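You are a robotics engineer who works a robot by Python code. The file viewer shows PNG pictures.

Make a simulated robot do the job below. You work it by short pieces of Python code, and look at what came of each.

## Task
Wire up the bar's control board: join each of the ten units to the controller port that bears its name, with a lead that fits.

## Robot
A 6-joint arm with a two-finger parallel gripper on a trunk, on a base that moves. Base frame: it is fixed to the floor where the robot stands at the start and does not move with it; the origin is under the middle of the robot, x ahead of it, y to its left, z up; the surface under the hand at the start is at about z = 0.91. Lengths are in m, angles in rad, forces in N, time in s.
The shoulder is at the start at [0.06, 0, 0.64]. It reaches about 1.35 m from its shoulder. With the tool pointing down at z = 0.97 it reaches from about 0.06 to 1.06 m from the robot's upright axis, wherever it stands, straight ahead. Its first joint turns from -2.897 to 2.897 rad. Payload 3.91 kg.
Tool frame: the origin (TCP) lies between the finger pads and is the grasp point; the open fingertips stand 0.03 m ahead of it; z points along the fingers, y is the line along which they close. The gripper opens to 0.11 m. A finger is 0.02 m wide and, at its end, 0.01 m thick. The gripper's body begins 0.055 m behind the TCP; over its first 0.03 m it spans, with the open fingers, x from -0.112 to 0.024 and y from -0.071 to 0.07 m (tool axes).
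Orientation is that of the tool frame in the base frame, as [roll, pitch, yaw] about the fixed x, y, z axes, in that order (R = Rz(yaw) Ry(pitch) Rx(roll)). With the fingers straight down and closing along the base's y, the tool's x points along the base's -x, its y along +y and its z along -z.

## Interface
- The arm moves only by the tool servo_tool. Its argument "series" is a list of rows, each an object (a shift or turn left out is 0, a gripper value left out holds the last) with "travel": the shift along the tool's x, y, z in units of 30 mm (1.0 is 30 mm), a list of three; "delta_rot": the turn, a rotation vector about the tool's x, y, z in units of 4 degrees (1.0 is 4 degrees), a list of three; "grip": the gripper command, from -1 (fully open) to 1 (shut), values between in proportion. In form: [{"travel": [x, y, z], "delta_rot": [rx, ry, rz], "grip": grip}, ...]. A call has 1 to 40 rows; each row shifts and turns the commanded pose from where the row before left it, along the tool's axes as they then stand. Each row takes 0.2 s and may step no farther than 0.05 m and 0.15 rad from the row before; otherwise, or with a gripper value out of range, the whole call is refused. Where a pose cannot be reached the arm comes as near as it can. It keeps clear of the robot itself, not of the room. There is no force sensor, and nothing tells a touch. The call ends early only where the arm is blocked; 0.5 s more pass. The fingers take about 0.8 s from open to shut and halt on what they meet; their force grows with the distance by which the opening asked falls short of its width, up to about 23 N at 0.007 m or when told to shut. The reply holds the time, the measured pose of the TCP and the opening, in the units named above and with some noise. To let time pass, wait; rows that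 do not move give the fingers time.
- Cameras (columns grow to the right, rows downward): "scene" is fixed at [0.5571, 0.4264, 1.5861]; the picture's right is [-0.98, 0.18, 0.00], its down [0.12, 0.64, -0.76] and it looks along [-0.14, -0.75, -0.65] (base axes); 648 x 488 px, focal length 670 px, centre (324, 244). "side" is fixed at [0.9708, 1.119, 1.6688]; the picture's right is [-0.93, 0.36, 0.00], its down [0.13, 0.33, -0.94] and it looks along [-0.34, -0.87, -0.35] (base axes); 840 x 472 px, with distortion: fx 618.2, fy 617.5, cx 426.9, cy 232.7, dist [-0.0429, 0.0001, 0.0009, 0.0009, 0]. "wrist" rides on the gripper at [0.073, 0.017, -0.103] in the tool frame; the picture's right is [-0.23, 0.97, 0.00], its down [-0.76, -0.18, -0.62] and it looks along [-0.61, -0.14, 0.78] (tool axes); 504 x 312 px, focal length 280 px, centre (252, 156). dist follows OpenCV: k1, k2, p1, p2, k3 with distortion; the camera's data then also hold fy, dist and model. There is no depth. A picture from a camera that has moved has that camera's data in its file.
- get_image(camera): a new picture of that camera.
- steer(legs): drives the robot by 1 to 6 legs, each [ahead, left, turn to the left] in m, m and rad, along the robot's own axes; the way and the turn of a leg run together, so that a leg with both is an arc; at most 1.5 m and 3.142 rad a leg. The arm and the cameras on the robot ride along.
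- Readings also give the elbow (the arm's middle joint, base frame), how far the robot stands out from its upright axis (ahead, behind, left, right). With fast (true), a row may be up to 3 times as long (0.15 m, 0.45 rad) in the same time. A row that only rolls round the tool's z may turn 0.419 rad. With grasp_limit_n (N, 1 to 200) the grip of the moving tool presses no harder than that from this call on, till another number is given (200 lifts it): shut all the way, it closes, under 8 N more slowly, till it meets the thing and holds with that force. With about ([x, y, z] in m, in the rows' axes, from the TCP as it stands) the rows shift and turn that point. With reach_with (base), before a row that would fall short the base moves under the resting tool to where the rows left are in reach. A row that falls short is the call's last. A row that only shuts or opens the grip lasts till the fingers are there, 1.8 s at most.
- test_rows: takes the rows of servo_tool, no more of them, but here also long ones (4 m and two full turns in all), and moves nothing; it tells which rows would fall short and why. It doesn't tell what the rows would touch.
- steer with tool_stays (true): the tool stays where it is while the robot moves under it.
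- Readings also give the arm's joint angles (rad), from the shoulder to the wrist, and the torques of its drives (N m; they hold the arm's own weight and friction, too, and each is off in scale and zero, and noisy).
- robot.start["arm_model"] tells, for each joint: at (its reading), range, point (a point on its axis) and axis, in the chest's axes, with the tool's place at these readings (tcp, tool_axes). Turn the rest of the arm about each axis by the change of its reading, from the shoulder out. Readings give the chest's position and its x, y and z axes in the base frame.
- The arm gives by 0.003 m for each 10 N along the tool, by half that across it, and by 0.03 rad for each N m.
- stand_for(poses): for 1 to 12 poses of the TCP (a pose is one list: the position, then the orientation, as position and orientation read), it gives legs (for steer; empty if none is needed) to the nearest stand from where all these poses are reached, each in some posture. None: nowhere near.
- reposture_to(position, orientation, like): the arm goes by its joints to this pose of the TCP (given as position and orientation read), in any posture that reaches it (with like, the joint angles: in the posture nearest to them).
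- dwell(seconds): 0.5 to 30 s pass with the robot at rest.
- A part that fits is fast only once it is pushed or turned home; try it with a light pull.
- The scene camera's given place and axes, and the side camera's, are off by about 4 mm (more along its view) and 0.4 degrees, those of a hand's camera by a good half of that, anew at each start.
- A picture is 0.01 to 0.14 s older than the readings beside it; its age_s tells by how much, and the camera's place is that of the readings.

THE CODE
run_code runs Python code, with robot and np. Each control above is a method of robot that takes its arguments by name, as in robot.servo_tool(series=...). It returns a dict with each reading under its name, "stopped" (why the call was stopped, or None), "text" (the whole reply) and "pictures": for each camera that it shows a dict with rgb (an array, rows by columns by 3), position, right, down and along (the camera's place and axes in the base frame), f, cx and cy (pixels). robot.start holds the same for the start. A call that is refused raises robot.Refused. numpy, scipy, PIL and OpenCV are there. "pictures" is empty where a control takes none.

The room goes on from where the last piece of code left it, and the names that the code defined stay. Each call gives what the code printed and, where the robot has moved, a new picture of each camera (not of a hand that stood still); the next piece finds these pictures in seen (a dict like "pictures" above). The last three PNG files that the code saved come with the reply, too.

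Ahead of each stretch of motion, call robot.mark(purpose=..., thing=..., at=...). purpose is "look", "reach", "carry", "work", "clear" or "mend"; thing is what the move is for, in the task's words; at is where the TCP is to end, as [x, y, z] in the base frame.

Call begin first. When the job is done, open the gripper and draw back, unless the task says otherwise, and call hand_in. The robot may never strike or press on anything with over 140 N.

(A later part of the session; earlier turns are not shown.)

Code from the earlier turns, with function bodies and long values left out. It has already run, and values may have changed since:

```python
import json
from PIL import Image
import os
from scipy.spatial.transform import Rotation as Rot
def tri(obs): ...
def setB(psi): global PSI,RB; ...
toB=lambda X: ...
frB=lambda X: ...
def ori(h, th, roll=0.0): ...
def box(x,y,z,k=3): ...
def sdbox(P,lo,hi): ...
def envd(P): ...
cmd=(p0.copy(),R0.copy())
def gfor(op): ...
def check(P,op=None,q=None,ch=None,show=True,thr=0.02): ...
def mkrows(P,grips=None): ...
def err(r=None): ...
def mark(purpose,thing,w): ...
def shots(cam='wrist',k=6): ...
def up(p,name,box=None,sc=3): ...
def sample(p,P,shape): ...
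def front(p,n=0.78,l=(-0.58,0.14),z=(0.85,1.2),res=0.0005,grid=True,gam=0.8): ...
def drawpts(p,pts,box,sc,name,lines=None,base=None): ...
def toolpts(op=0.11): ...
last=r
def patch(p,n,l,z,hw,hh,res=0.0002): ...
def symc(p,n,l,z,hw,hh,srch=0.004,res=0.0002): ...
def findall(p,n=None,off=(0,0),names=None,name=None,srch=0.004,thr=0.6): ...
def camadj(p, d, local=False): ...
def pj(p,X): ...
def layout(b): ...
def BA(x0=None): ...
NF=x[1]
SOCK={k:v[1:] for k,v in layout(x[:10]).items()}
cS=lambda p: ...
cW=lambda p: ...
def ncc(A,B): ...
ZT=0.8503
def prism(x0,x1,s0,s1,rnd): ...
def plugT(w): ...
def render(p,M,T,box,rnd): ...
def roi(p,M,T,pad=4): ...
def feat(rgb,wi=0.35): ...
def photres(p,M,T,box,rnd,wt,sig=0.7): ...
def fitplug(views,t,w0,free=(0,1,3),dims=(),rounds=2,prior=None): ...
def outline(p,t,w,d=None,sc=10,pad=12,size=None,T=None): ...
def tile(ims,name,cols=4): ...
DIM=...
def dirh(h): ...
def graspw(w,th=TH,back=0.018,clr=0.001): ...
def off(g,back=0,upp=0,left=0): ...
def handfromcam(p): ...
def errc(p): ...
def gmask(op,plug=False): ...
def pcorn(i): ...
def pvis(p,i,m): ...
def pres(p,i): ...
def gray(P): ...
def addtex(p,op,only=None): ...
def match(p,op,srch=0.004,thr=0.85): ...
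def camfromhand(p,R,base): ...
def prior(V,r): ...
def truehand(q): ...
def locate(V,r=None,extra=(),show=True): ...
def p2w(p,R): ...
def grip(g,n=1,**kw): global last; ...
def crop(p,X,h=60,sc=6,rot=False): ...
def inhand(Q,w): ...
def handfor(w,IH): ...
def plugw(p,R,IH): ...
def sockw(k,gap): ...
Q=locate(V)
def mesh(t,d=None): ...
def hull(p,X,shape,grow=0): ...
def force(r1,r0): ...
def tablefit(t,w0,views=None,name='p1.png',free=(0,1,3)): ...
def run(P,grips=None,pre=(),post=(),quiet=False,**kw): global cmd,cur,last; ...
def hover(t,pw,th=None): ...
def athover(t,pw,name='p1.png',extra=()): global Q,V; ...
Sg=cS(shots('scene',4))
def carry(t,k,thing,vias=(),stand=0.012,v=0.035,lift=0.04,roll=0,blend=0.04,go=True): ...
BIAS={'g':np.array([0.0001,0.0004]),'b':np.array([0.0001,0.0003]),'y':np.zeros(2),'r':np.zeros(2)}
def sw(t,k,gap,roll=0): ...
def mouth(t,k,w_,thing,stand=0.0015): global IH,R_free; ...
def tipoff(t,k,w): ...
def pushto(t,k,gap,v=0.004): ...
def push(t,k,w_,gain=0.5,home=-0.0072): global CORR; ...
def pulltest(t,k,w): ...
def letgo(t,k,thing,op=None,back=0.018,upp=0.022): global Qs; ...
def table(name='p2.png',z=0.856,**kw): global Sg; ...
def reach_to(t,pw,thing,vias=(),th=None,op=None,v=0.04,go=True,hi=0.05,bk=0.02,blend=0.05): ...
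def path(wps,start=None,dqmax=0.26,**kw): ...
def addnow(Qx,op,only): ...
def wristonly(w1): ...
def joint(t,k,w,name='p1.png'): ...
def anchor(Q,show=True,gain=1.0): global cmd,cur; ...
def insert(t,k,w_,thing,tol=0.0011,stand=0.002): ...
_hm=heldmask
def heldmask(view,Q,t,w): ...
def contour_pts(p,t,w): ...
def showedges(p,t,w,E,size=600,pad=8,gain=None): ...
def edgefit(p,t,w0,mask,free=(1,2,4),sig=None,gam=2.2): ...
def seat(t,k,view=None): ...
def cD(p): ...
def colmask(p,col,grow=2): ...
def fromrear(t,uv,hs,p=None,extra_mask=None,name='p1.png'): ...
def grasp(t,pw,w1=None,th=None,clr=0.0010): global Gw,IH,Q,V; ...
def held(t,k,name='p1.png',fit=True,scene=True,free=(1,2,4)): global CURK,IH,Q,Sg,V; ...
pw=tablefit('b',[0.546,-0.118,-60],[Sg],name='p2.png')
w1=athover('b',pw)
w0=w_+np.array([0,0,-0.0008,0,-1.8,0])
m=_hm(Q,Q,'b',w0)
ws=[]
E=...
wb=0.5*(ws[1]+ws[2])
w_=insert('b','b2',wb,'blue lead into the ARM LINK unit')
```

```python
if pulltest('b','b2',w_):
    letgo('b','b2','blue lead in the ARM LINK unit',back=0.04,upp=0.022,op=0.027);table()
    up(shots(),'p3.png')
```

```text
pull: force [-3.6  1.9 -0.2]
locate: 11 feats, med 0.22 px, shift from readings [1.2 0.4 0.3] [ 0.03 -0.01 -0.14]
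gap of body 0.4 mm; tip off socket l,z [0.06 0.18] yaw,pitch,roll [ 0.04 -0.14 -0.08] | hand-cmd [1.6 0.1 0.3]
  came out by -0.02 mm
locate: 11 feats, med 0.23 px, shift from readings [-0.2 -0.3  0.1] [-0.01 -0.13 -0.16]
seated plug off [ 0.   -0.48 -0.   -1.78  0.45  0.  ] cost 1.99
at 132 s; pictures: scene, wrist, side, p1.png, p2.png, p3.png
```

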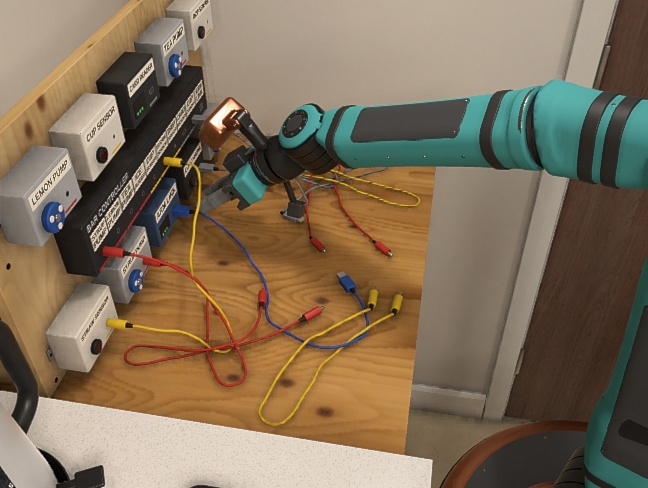

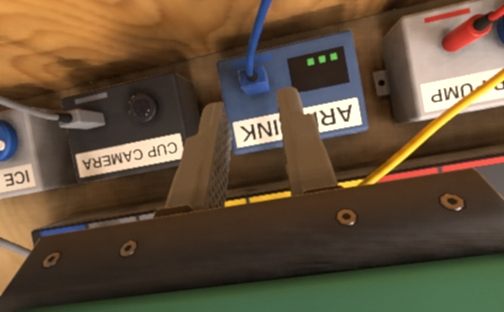

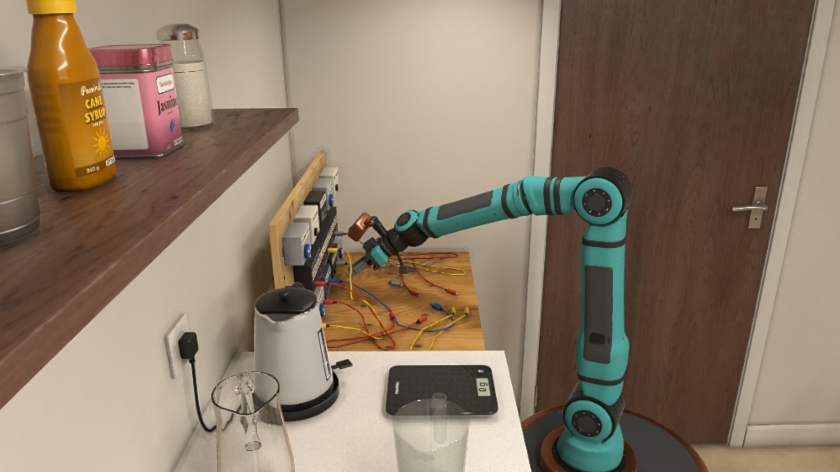

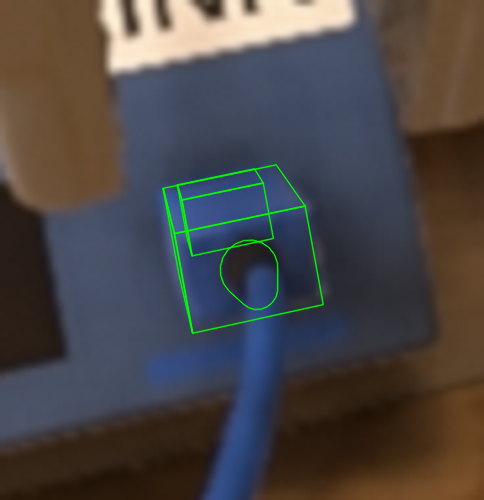

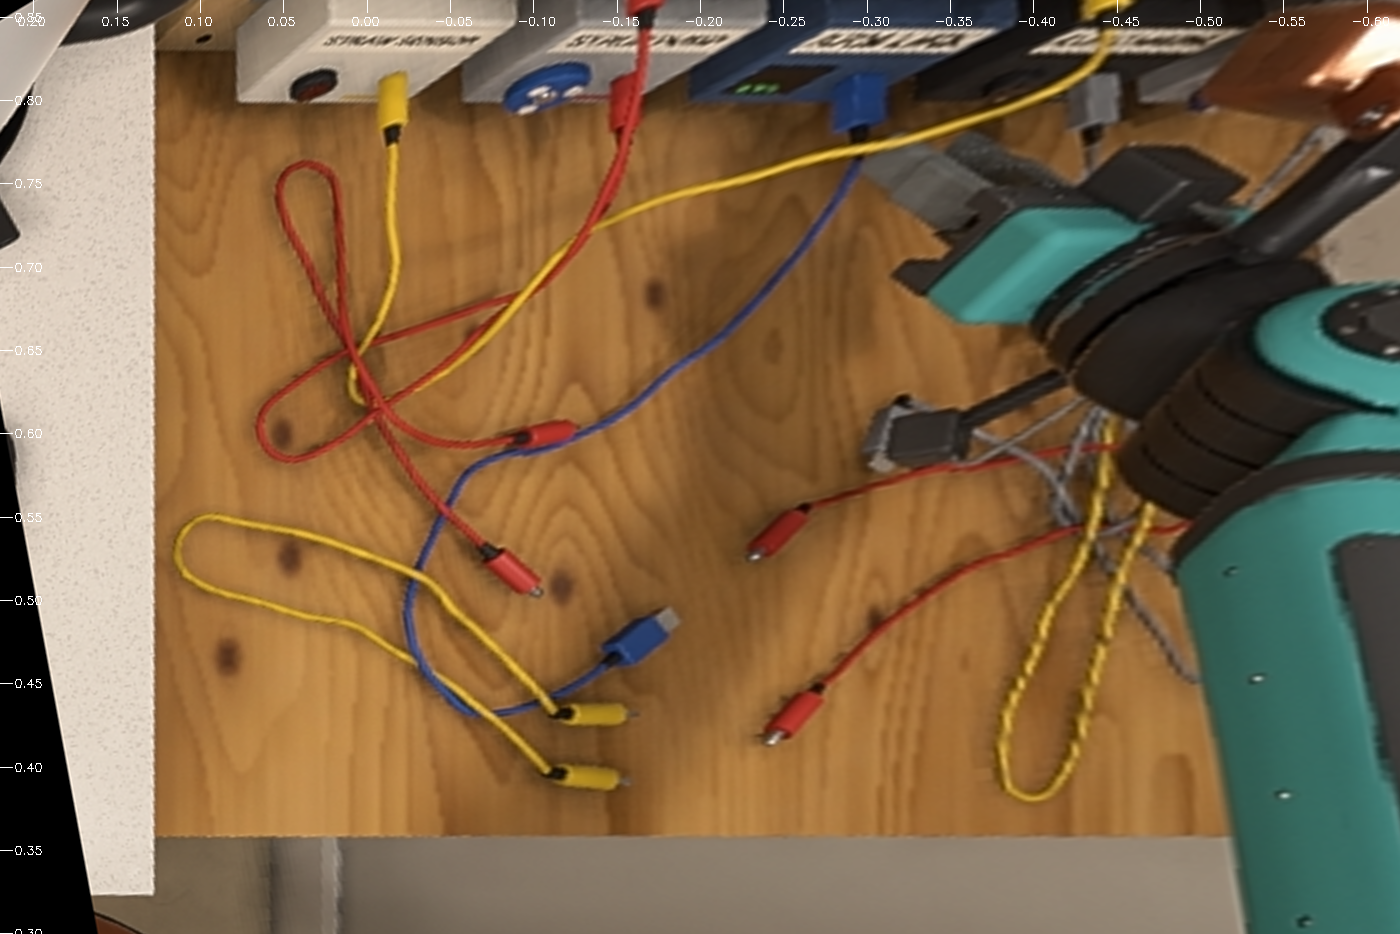

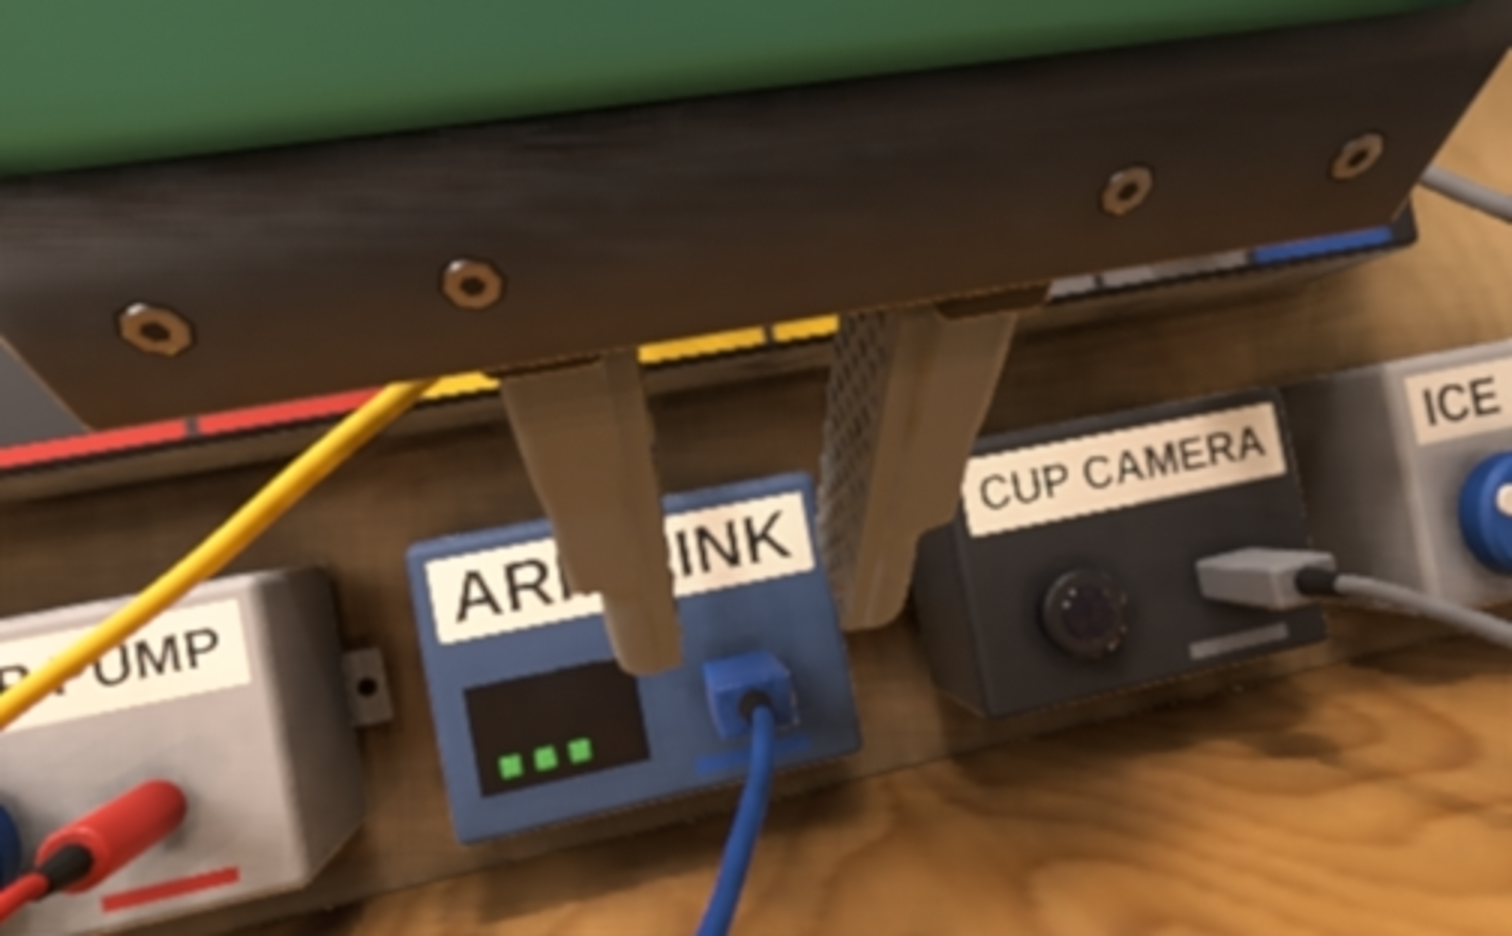

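```python
fs=sorted(os.listdir('pics'));print(len(fs),fs[-8:])
print(open('pics/'+[f for f in fs if f.endswith('wrist.json')][-1]).read())
def loadpic(stem):
    j=json.load(open('pics/'+stem+'.json'));p={k:(np.array(v) if isinstance(v,list) else v) for k,v in j.items()};p['rgb']=np.array(Image.open('pics/'+stem+'.png').convert('RGB'));return p
for f in fs:
    if f.endswith('wrist.json'):
        j=json.load(open('pics/'+f));
        if 'position' in j:
            b_=toB(j['position'])
            if b_[2]<0.92 and b_[1]>-0.1 and toB(j['along'])[1]<-0.6: print(f,b_,end=' | ')
```

```text
1432 ['698_wrist.json', '698_wrist.png', '699_scene.json', '699_scene.png', '699_side.json', '699_side.png', '699_wrist.json', '699_wrist.png']
{"position": [0.4611, -0.4216, 0.9412], "right": [0.4757, 0.8598, 0.1857], "down": [-0.1128, -0.1499, 0.9822], "along": [0.8724, -0.4882, 0.0257], "f": 280.5, "cx": 252.0, "cy": 156.0, "age_s": 0.032}
270_wrist.json [ 0.6463 -0.0016  0.8972] | 271_wrist.json [ 0.6463 -0.0016  0.8972] | 272_wrist.json [ 0.6463 -0.0016  0.8972] | 273_wrist.json [ 0.6463 -0.0016  0.8972] | 274_wrist.json [ 0.6463 -0.0016  0.8972] | 275_wrist.json [ 0.6463 -0.0016  0.8972] | 276_wrist.json [ 0.6463 -0.0016  0.8972] | 278_wrist.json [ 0.6545 -0.008   0.8808] | 279_wrist.json [ 0.6545 -0.008   0.8808] | 280_wrist.json [ 0.6545 -0.008   0.8808] | 281_wrist.json [ 0.6545 -0.008   0.8808] | 282_wrist.json [ 0.6545 -0.008   0.8808] | 283_wrist.json [ 0.6545 -0.008   0.8808] | 365_wrist.json [ 0.6035 -0.0272  0.8976] | 366_wrist.json [ 0.6035 -0.0272  0.8976] | 367_wrist.json [ 0.6035 -0.0272  0.8976] | 368_wrist.json [ 0.6035 -0.0272  0.8976] | 369_wrist.json [ 0.6035 -0.0272  0.8976] | 370_wrist.json [ 0.6035 -0.0272  0.8976] | 371_wrist.json [ 0.6035 -0.0272  0.8976]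 | 373_wrist.json [ 0.6203 -0.02    0.8794] | 374_wrist.json [ 0.6203 -0.02    0.8794] | 375_wrist.json [ 0.6203 -0.02    0.8794] | 376_wrist.json [ 0.6203 -0.02    0.8794] | 377_wrist.json [ 0.6203 -0.02    0.8794] | 378_wrist.json [ 0.6203 -0.02    0.8794] | 445_wrist.json [ 0.6896 -0.0563  0.898 ] | 446_wrist.json [ 0.6896 -0.0563  0.898 ] | 447_wrist.json [ 0.6896 -0.0563  0.898 ] | 448_wrist.json [ 0.6896 -0.0563  0.898 ] | 449_wrist.json [ 0.6896 -0.0563  0.898 ] | 450_wrist.json [ 0.6896 -0.0563  0.898 ] | 451_wrist.json [ 0.6896 -0.0563  0.898 ] | 453_wrist.json [ 0.6866 -0.0619  0.878 ] | 454_wrist.json [ 0.6866 -0.0619  0.878 ] | 455_wrist.json [ 0.6866 -0.0619  0.878 ] | 456_wrist.json [ 0.6866 -0.0619  0.878 ] | 457_wrist.json [ 0.6866 -0.0619  0.878 ] | 458_wrist.json [ 0.6866 -0.0619  0.878 ] | 531_wrist.json [ 0.6725 -0.0342  0.8976] | 532_wrist.json [ 0.6725 -0.0342  0.8976] | 533_wrist.json [ 0.6725 -0.0342  0.8976] | 534_wrist.json [ 0.6725 -0.0342  0.8976] | 535_wrist.json [ 0.6725 -0.0342  0.8976] | 536_wrist.json [ 0.6725 -0.0342  0.8976] | 537_wrist.json [ 0.6725 -0.0342  0.8976] | 539_wrist.json [ 0.6874 -0.0459  0.8791] | 540_wrist.json [ 0.6874 -0.0459  0.8791] | 541_wrist.json [ 0.6874 -0.0459  0.8791] | 542_wrist.json [ 0.6874 -0.0459  0.8791] | 543_wrist.json [ 0.6874 -0.0459  0.8791] | 544_wrist.json [ 0.6874 -0.0459  0.8791] | 615_wrist.json [0.4748 0.0387 0.8966] | 616_wrist.json [0.4748 0.0387 0.8966] | 617_wrist.json [0.4748 0.0387 0.8966] | 618_wrist.json [0.4748 0.0387 0.8966] | 619_wrist.json [0.4748 0.0387 0.8966] | 620_wrist.json [0.4748 0.0387 0.8966] | 621_wrist.json [0.4748 0.0387 0.8966] | 623_wrist.json [0.4791 0.0337 0.88  ] | 624_wrist.json [0.4791 0.0337 0.88  ] | 625_wrist.json [0.4791 0.0337 0.88  ] | 626_wrist.json [0.4791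 0.0337 0.88  ] | 627_wrist.json [0.4791 0.0337 0.88  ] | 628_wrist.json [0.4791 0.0337 0.88  ] |
at 132 s; pictures: none, as the robot has not moved
```

```python
Wa=cW(loadpic('616_wrist'));Wb=cW(loadpic('374_wrist'));Wc=cW(loadpic('446_wrist'))
sn=sorted(f[:-5] for f in fs if f.endswith('scene.json') and 621<=int(f.split('_')[0])<=623);print(sn)
Sa=cS(loadpic(sn[0]))
X,e=tri([(Sa,(271.5,174.5)),(Wa,(253,144))]);print(toB(X),e)
def plugT(w):
    if len(w)>6: # hanging: w[3] = turn about the vertical, w[4], w[5] = tilts
        return frB(w[:3]),RB@Rot.from_euler('ZYX',[w[3],0,0],degrees=True).as_matrix()@Rot.from_euler('XY',[w[5],90-w[4]],degrees=True).as_matrix()
    return frB(w[:3]),RB@Rot.from_euler('ZYX',[w[3],-w[4],w[5]],degrees=True).as_matrix()
ims=[]
for p in(Sa,Wa,Wb,Wc):
    q=dict(p);q['rgb']=np.clip(p['rgb']*1.4,0,255).astype('u1');ims.append(crop(q,X,45 if p is not Sa else 40,7,p is not Sa))
tile(ims,'p1.png',2)
```

```text
['621_scene']
[ 0.6542 -0.3886  0.8879] [array([-0.4,  0.1]), array([-0.5,  0.2])]
at 132 s; pictures: p1.png
```

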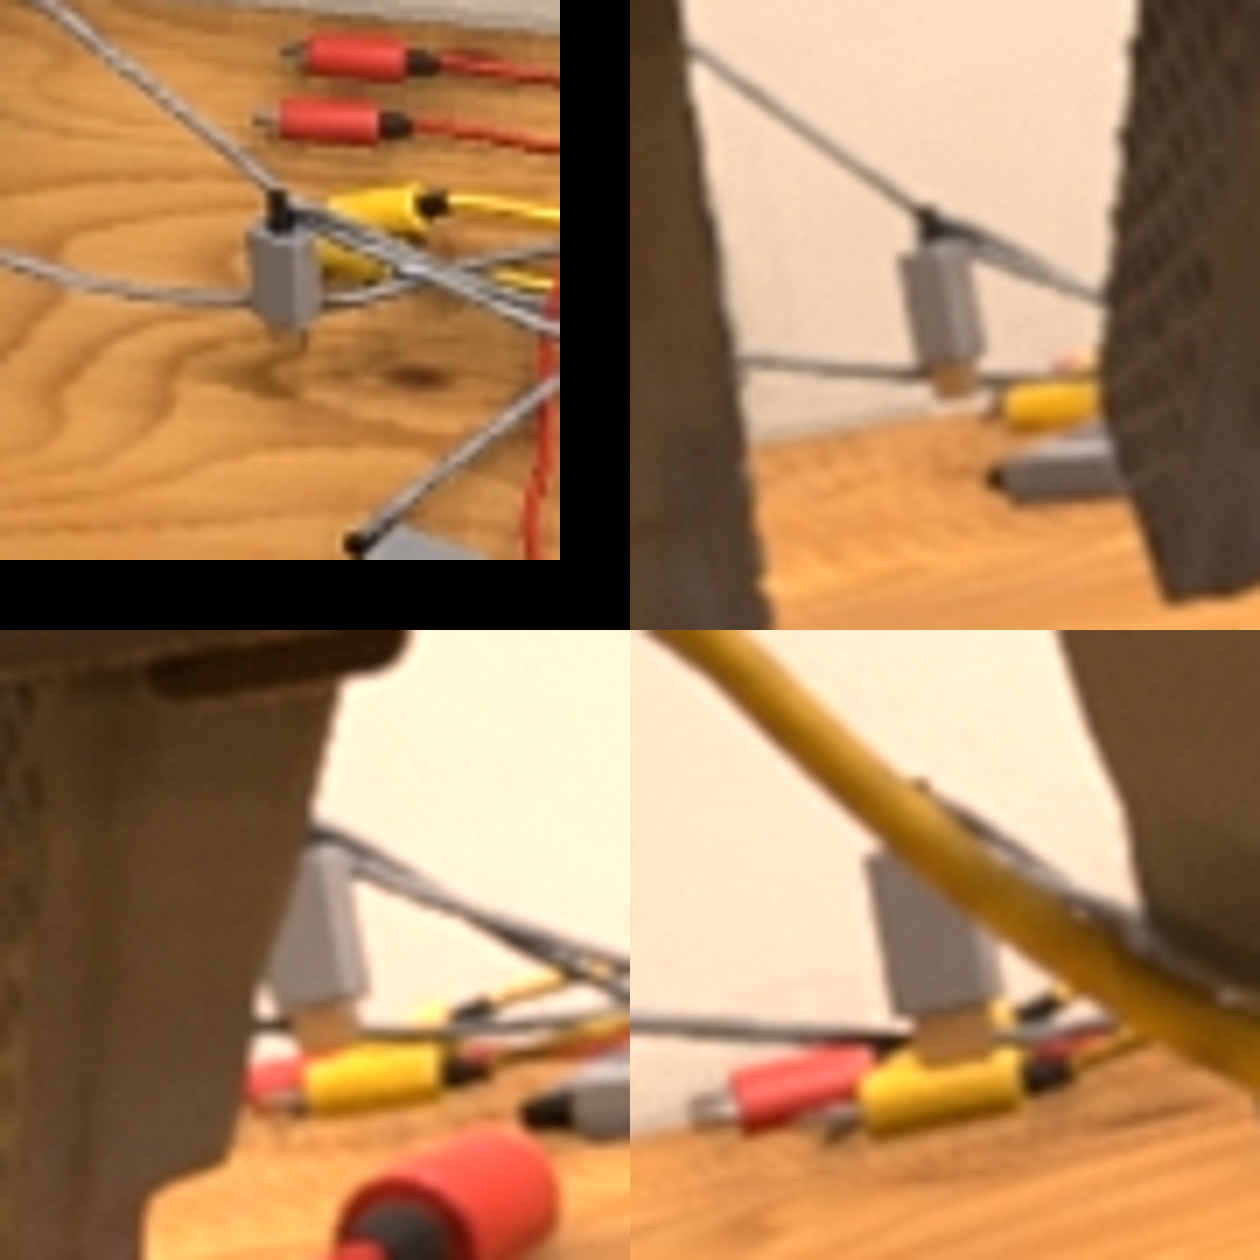

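```python
Xb=toB(X);res=[]
for h in(50,70,90):
    w0=np.array([Xb[0],Xb[1],Xb[2]-0.014,h,0,0,1.])
    sc_=None
    def fithang(views,w0,free=(0,1,2,3,4,5),rounds=3):
        global plugT
        old=plugT;plugT=lambda w:old(np.r_[w[:6],1])
        try: w,_,c_=fitplug(views,'g',w0[:6],free=free,rounds=rounds)
        finally: plugT=old
        return np.r_[w,1],c_
    w,c_=fithang([Sa,Wa],w0);print(w,c_);res.append((c_,w))
wh=min(res,key=lambda r:r[0])[1]
tile([outline(p,'g',wh,size=420,pad=8)[::(1 if p is Sa else -1),::(1 if p is Sa else -1)] for p in(Sa,Wa,Wb,Wc)],'p1.png',4)
```

```text
[ 0.6547 -0.3886  0.8755 55.0385  3.5591  1.5829  1.    ] 3.9991510362953013
[ 0.6545 -0.3878  0.8761 63.8574  4.1709  0.9381  1.    ] 4.183453825048074
[ 0.6542 -0.389   0.8755 94.971   7.0002  0.9912  1.    ] 4.3959904891555395
at 132 s; pictures: p1.png
```

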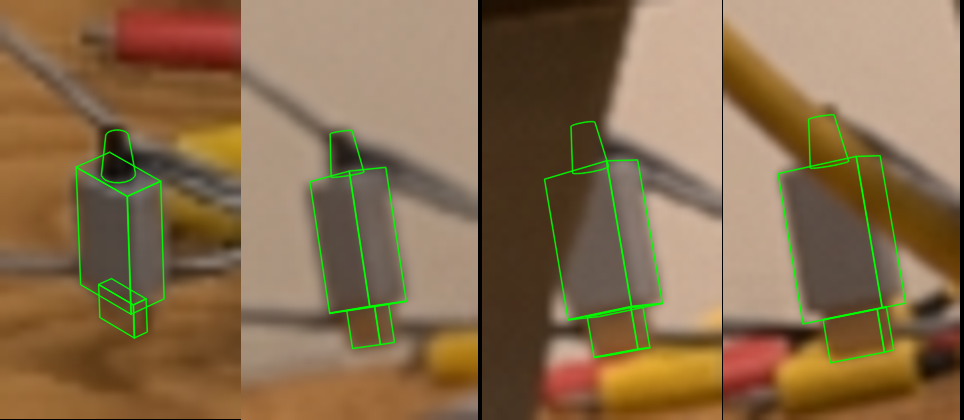

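```python
SEATED={'b3':'g','c8':'g','b0':'y','c5':'y','b1':'r','c0':'r','b2':'b'}
_envd=envd
def envd(P):
    o=_envd(P);Pb=toB(P)
    for k,t in SEATED.items():
        l,z=SOCK[k];a,b_=DIM[t]['W']/2,DIM[t]['H']/2
        o['plug'+k]=np.minimum(sdbox(Pb,(NF-0.028,l-a,z-b_),(NF,l+a,z+b_)),sdbox(Pb,(NF-0.037,l-.003,z-.003),(NF,l+.003,z+.003)))
    o['knobs']=np.min([sdbox(Pb,(NF-0.0125,SOCK[k][0]+0.022,SOCK[k][1]-0.019),(NF,SOCK[k][0]+0.058,SOCK[k][1]+0.017)) for k in SOCK if k[0]!='c' and k[1]!='2'],0)
    return o
_tp=toolpts
def toolpts(op=0.11):
    P=_tp(op);prof=np.array([(-.066,-.058),(-.103,-.055),(-.112,-.085),(-.120,-.125),(-.09,-.148),(-.08,-.132),(-.066,-.058)])
    prof=np.vstack([np.linspace(a,b_,5,endpoint=False) for a,b_ in zip(prof,prof[1:])]);P['brown']=np.array([[x,y,z] for x,z in prof for y in np.linspace(-.042,.042,8)])
    P['body']=np.vstack([box((-.024,.024),(-.068,.068),(-.105,-.055),7),box((-.05,-.02),(-.025,.025),(-.11,-.068),3)]);return P
IHN=(np.array([-0.0058,0.0005,0.0408]),(ori(0,53.5).T@RB))
def hanggrasp(w,h):
    R=ori(h,53.5-90);return np.r_[toB(frB(w[:3])-R@IHN[0]),h,53.5-90,0]
GH=hanggrasp(wh,76);print(GH)
P1=off(GH,-0.022,0.006);P1[3]=80;print(P1)
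P=path([[0.64,-0.25,0.975,5,45,0],[0.60,-0.29,0.99,55,-5,0],P1+np.array([-0.035,0.005,0.03,3,0,0]),P1],v=0.035,blend=0.04);check(P,thr=0.03)
P2=path([GH],start=P1,v=0.01);check(P2,q=check(P,show=False)[3],thr=0.03)
```

```text
[  0.66    -0.3697   0.9118  76.     -36.5      0.    ]
[  0.6653  -0.3483   0.9178  80.     -36.5      0.    ]
rows 21 jmargin 0.57 dq 0.14 q [ 0.74  0.17  0.    1.73 -0.68  1.19 -1.52] {('brown', 'plugb2'): (0.0241, 20)}
rows 5 jmargin 0.80 dq 0.01 q [ 0.77  0.19  0.    1.71 -0.68  1.21 -1.49] {('body', 'plugc8'): (0.0255, 4), ('brown', 'plugc5'): (0.0253, 4), ('brown', 'plugb2'): (0.0198, 4)}
at 132 s; pictures: none, as the robot has not moved
```

```python
mark('reach','hanging plug of the grey lead for CARD READER',GH)
run(P,grips=gfor(0.032))
V=shots();Q=locate(V);Q['mask']=gmask(last['opening']);Sg=cS(shots('scene',4));Dc=cD(shots('side',4))
print('hand-cmd',(toB(truehand(Q)[0]-cmd[0])*1e3).round(1))
tile([outline(Q,'g',wh,size=560,pad=40)[::-1,::-1],outline(Sg,'g',wh,size=560,pad=20),outline(Dc,'g',wh,size=560,pad=15)],'p1.png')
```

```text
t 136.3 cur [  0.6653  -0.3483   0.9178  80.     -36.5      0.    ] err mm [-0.6  0.4  1.2] deg [ 0.35  0.3  -0.12] op 0.0321
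locate: 1 feats, med 0.01 px, shift from readings [ 0.2 -0.4  0.2] [ 0.02 -0.03  0.01]
hand-cmd [-0.4  0.1  0.9]
at 136 s; pictures: scene, wrist, side, p1.png
```

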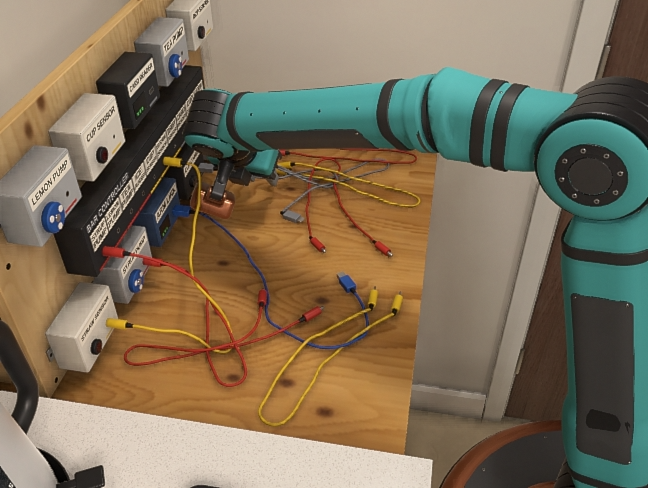

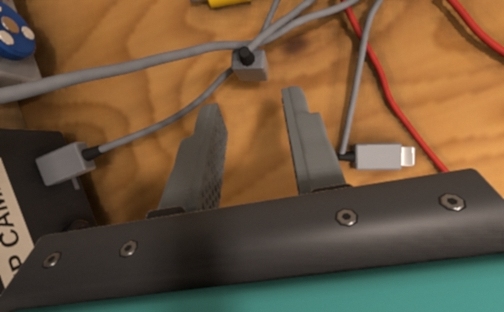

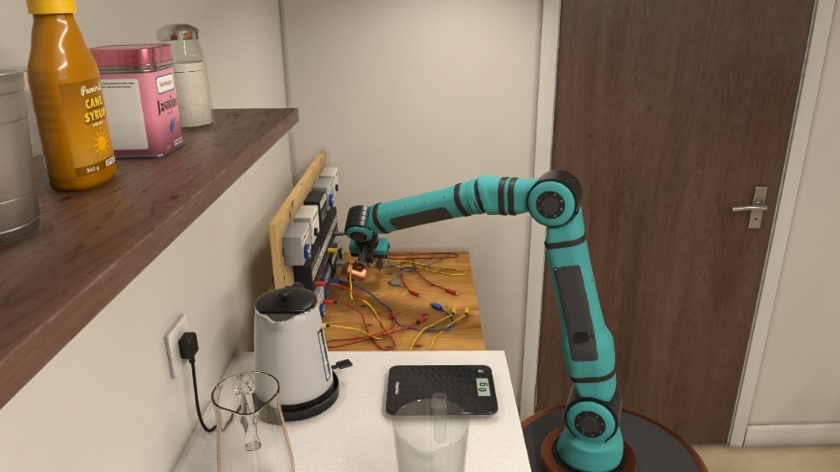

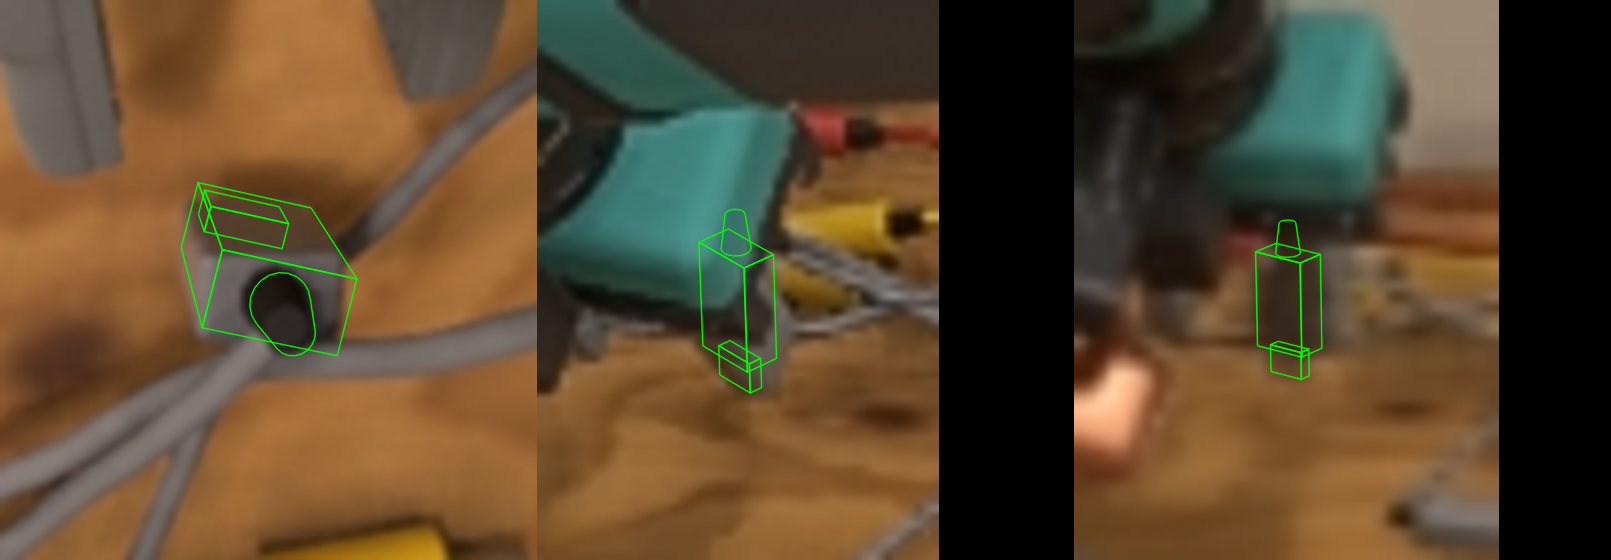

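```python
w0=wh.copy();w0[3]=69;w0[0]-=0.001
wq,c_=fithang([Q],w0,free=(0,1,3,4,5));print(wq,c_)
wj,c_=fithang([Q,Wa,Sa],wq);print(wj,c_)
qq=dict(Q);qq['rgb']=np.clip(Q['rgb']*1.5,0,255).astype('u1')
tile([outline(qq,'g',wq,size=600,pad=10)[::-1,::-1],outline(qq,'g',wj,size=600,pad=10)[::-1,::-1],crop(qq,frB(wj[:3]),24,12,True)],'p1.png')
g4=tablefit('g',[0.578,-0.308,160],[Q,Sg],name='p2.png')
```

```text
[ 0.6534 -0.3949  0.8548 69.639   0.2589  3.5573  1.    ] 2.709498747743734
[ 0.6532 -0.3971  0.8469 69.0404 -0.0377  4.7986  1.    ] 4.985634196999004
plug g [  0.5792  -0.3073   0.8548 160.1115   0.       0.    ] cost 10.94
at 136 s; pictures: p1.png, p2.png
```

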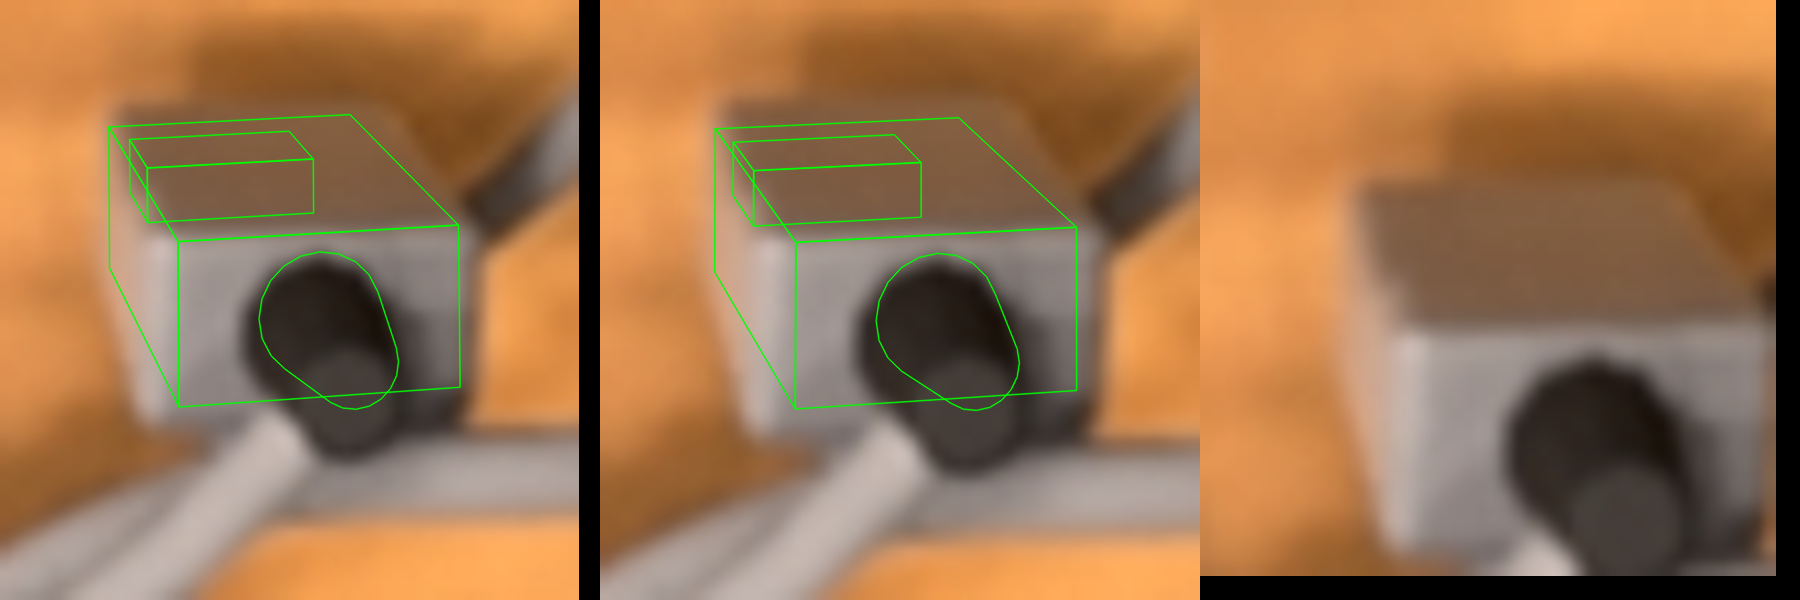

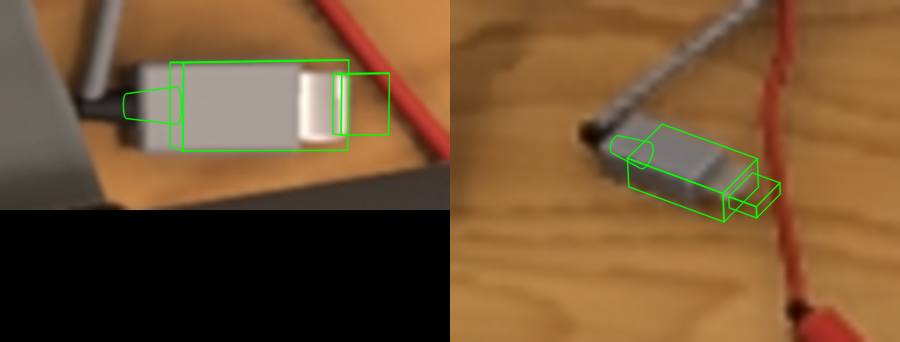

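```python
def fithang(views,w0,free=(0,1,2,3,4,5),rounds=3):
    global plugT
    old=plugT;plugT=lambda w:old(np.r_[w[:6],1])
    try: w,_,c_=fitplug(views,'g',w0[:6],free=free,rounds=rounds,prior=True)
    finally: plugT=old
    return np.r_[w,1],c_
wq,c_=fithang([Q],w0,free=(0,1,3,4,5));print(wq,c_)
wj,c_=fithang([Q,Wa,Sa],wq);print(wj,c_)
tile([outline(qq,'g',wq,size=600,pad=10)[::-1,::-1],outline(qq,'g',wj,size=600,pad=10)[::-1,::-1],outline(Wa,'g',wj,size=500,pad=10)[::-1,::-1]],'p1.png')
g4=tablefit('g',[0.587,-0.310,160],[Q,Sg],name='p2.png')
```

```text
[ 0.6536 -0.3889  0.8755 68.0776  0.5181  1.1568  1.    ] 3.348550050445131
[ 0.6537 -0.3886  0.8759 68.2746  1.0016  0.9408  1.    ] 3.790716349563538
plug g [  0.5863  -0.3093   0.8548 159.3497   0.       0.    ] cost 3.33
at 136 s; pictures: p1.png, p2.png
```

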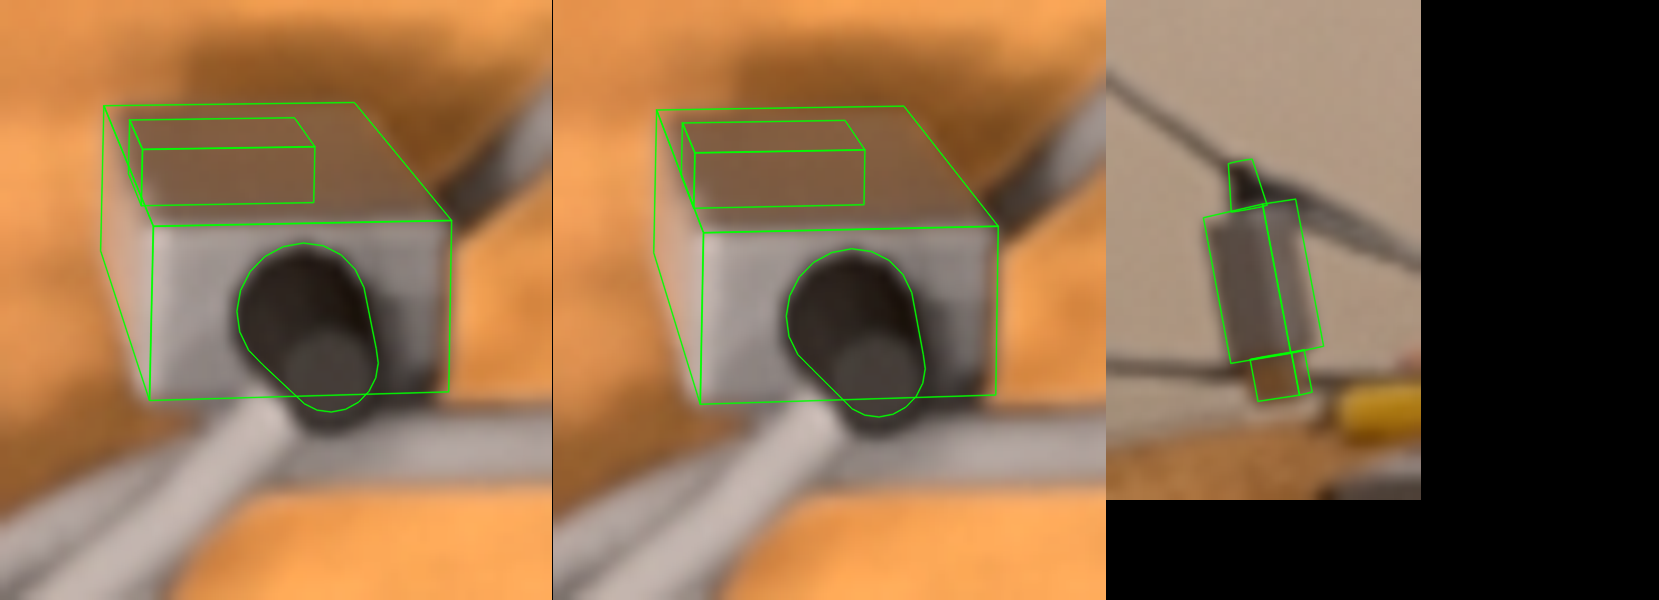

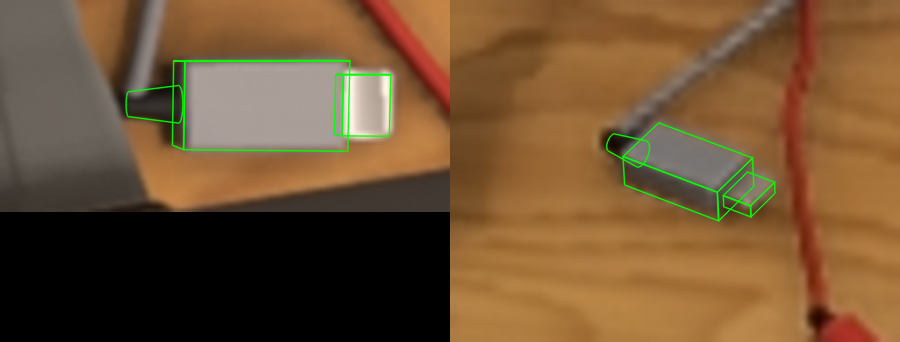

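```python
anchor(Q,True,0.7)
IHN=(np.array([-0.0066,0.0005,0.0402]),(ori(0,53.5).T@RB))
GH=hanggrasp(wj,69.5);print(GH)
P=path([off(GH,-0.010,0.001)+np.array([0,0,0,3,0,0]),GH],v=0.010,blend=0.005);res=check(P,thr=0.03)
if min(v[0] for v in res[2].values())>0.005:
    run(P,post=[{},{'grip':1.0}])
    V=shots();Q=locate(V);p,R=truehand(Q)
    o,Rp=plugT(wj);IH=(R.T@(o-p),R.T@Rp);print(IH[0],Rot.from_matrix(IHN[1].T@IH[1]).as_rotvec(degrees=True))
    tile([outline(Q,'g',wj,size=600,pad=20)[::-1,::-1]],'p1.png')
```

```text
anchor: off by [-0.4  0.1  0.9] [-0.14  0.16  0.24]
[  0.6607  -0.3713   0.9122  69.5    -36.5      0.    ]
rows 5 jmargin 0.73 dq 0.04 q [ 0.77  0.22  0.    1.68 -0.67  1.28 -1.41] {('body', 'plugc8'): (0.0188, 4), ('brown', 'board'): (0.0279, 4), ('brown', 'plugc5'): (0.0134, 4), ('brown', 'plugb2'): (0.0114, 2), ('wrist', 'board'): (0.0299, 4), ('wrist', 'plugc5'): (0.028, 4)}
t 138.3 cur [  0.6607  -0.3713   0.9122  69.5    -36.5      0.    ] err mm [ 1.1 -1.2 -0.8] deg [ 0.21 -0.11  0.11] op 0.0162
locate: no features
[-0.0064  0.0011  0.0396] [ 1.2764 -0.7583  0.9665]
at 138 s; pictures: scene, wrist, side, p1.png
```

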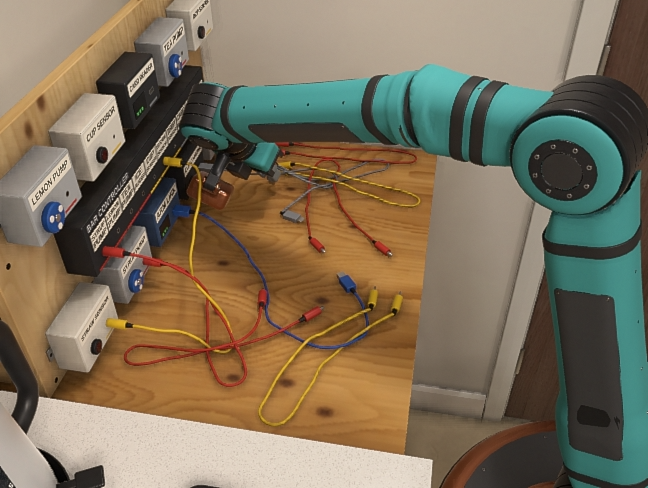

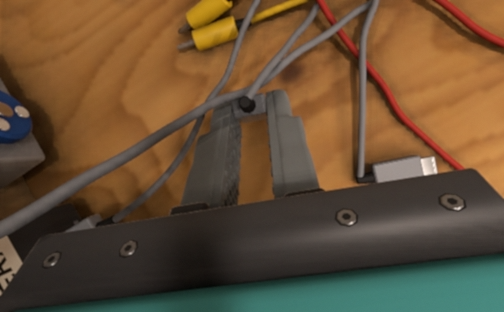

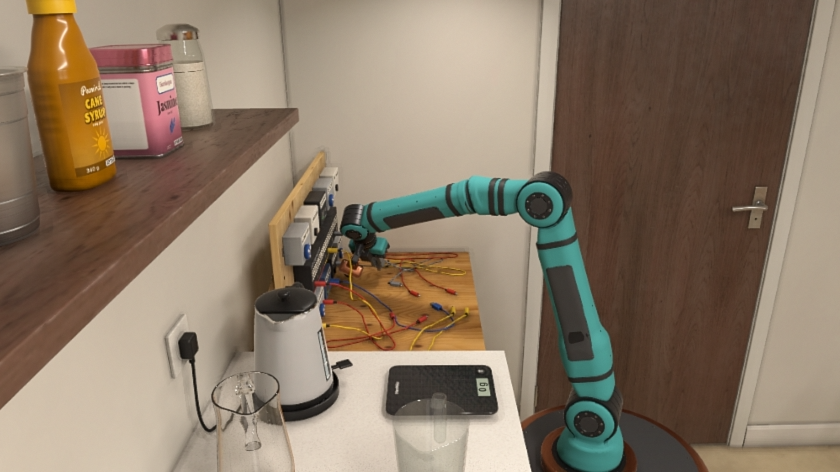

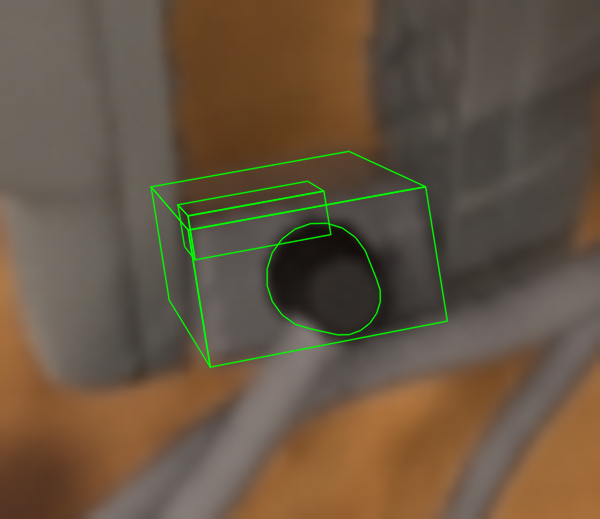

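```python
IH=(np.array([-0.0062,0.0005,0.0398]),IHN[1]@Rot.from_euler('y',-0.3,degrees=True).as_matrix())
A=handfor(sockw('c7',0.008+0.014),IH)
P=path([[0.625,-0.345,0.955,72,-30,0],[0.625,-0.325,1.025,30,20,0],off(A,0.035,0.003),A],v=0.035,blend=0.04);res=check(P,thr=0.02)
if min([v[0] for v in res[2].values()]+[1])>0.008:
    mark('carry','grey lead to the CARD READER port',handfor(sockw('c7',0),IH));run(P)
    w_=held('g','c7',free=(1,2,4,5))
```

```text
rows 20 jmargin 0.56 dq 0.12 q [ 0.98  0.06  0.    1.76  0.83  0.67 -1.11] {('fing', 'plugc8'): (0.0189, 19), ('brown', 'plugc5'): (0.0097, 0)}
t 142.9 cur [ 0.7302 -0.3359  1.0149  0.     53.2     0.    ] err mm [-1.3  1.  -0.6] deg [-0.16  0.14  0.16] op 0.0162
locate: 16 feats, med 0.16 px, shift from readings [ 0.6 -0.6 -0.5] [-0.1  -0.06  0.01]
shading fit [ 0.   -0.1   0.82  0.    0.11 -0.47] cost 0.90
edge fit    [ 0.    0.08  1.02  0.    0.98 -0.28] {'front': 1, 'rear': 16, 'rel': 12} 0.16
edge fit    [ 0.    0.21  0.8   0.    0.1  -0.04] {'front': 1, 'rear': 15, 'rel': 10} 0.49
gap of body 21.9 mm; tip off socket l,z [ 0.01 -0.34] yaw,pitch,roll [ 0.09  0.15 -0.41] | hand-cmd [ 0.1  0.  -0.8]
at 144 s; pictures: scene, wrist, side, p1.png
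```

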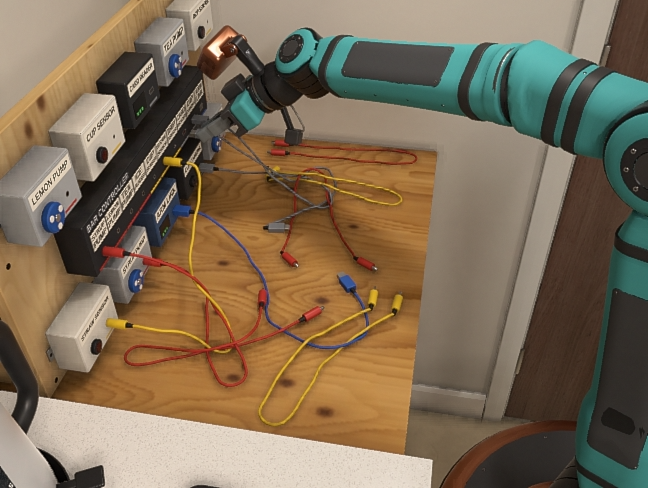

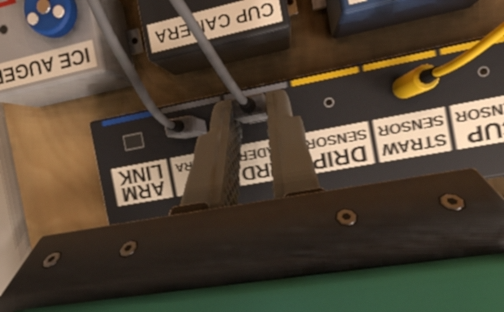

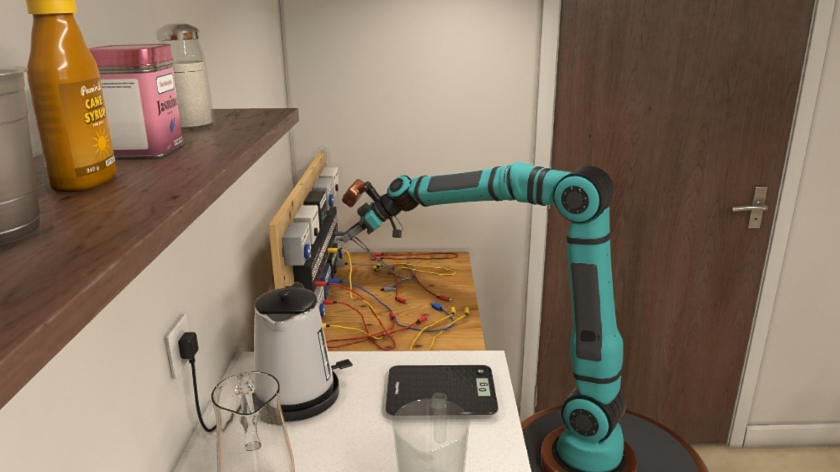

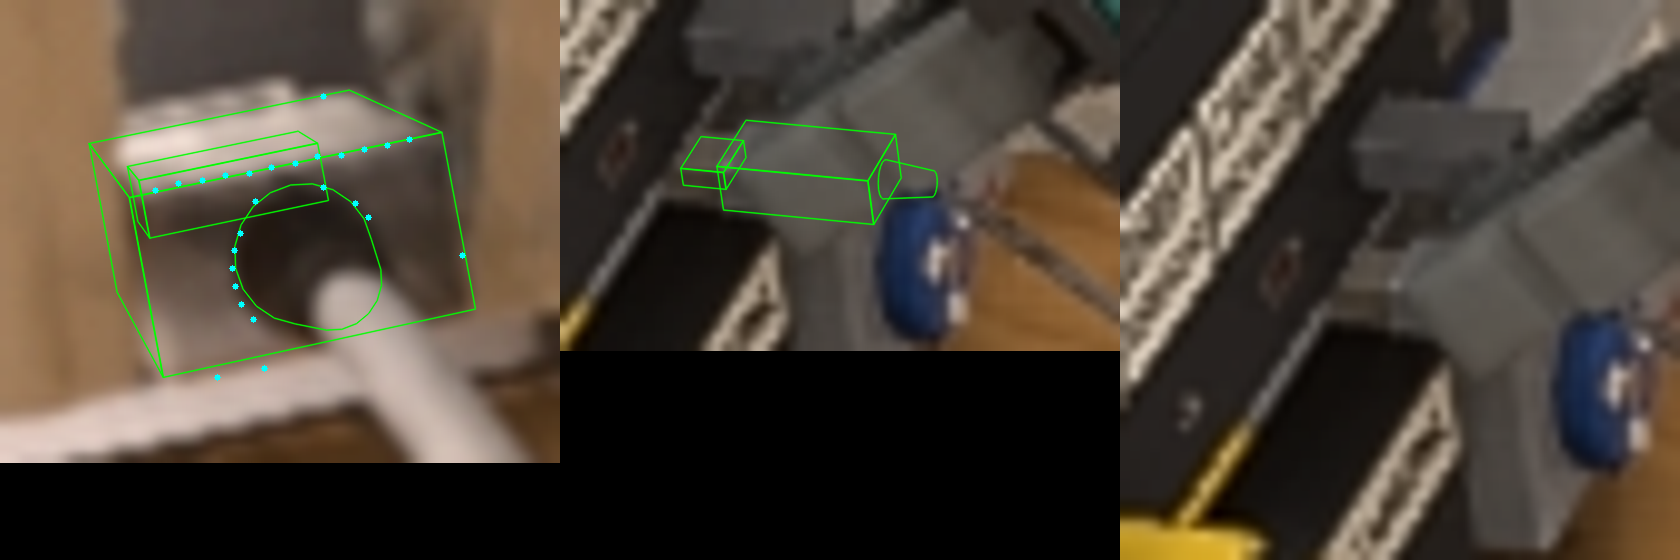

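```python
w_=insert('g','c7',w_,'grey lead into the CARD READER port')
```

```text
rows 5 jmargin 0.80 dq 0.01 q [ 0.96  0.08  0.    1.74  0.82  0.66 -1.09] {}
t 145.2 cur [ 0.7423 -0.3359  1.0145  0.0003 53.0898  0.2806] err mm [-0.8 -0.3  0.1] deg [0.19 0.26 0.3 ] op 0.0162
locate: 13 feats, med 0.08 px, shift from readings [ 0.4 -0.4 -0.2] [-0.05 -0.07 -0.15]
gap of body 10.8 mm; tip off socket l,z [-0.21 -0.1 ] yaw,pitch,roll [ 0.2  -0.16  0.12] | hand-cmd [-0.7 -0.4  0. ]
  pushed to 0.0015000000000000005 force [ 8.2 -0.1  2.5]
locate: 11 feats, med 0.19 px, shift from readings [ 0.  -0.1 -0.7] [ 0.02  0.02 -0.07]
gap of body 4.7 mm; tip off socket l,z [-0.11 -0.03] yaw,pitch,roll [ 0.23 -0.69  0.14] | hand-cmd [-2.9 -0.4  0.4]
  pushed to -0.0072 force [18.5 -3.   3.1]
locate: 11 feats, med 0.15 px, shift from readings [-0.1 -0.7 -1.2] [ 0.02  0.   -0.03]
gap of body -0.1 mm; tip off socket l,z [ 0.07 -0.09] yaw,pitch,roll [ 0.28 -1.    0.23] | hand-cmd [-6.8 -0.3  0.6]
at 148 s; pictures: scene, wrist, side, p1.png
```

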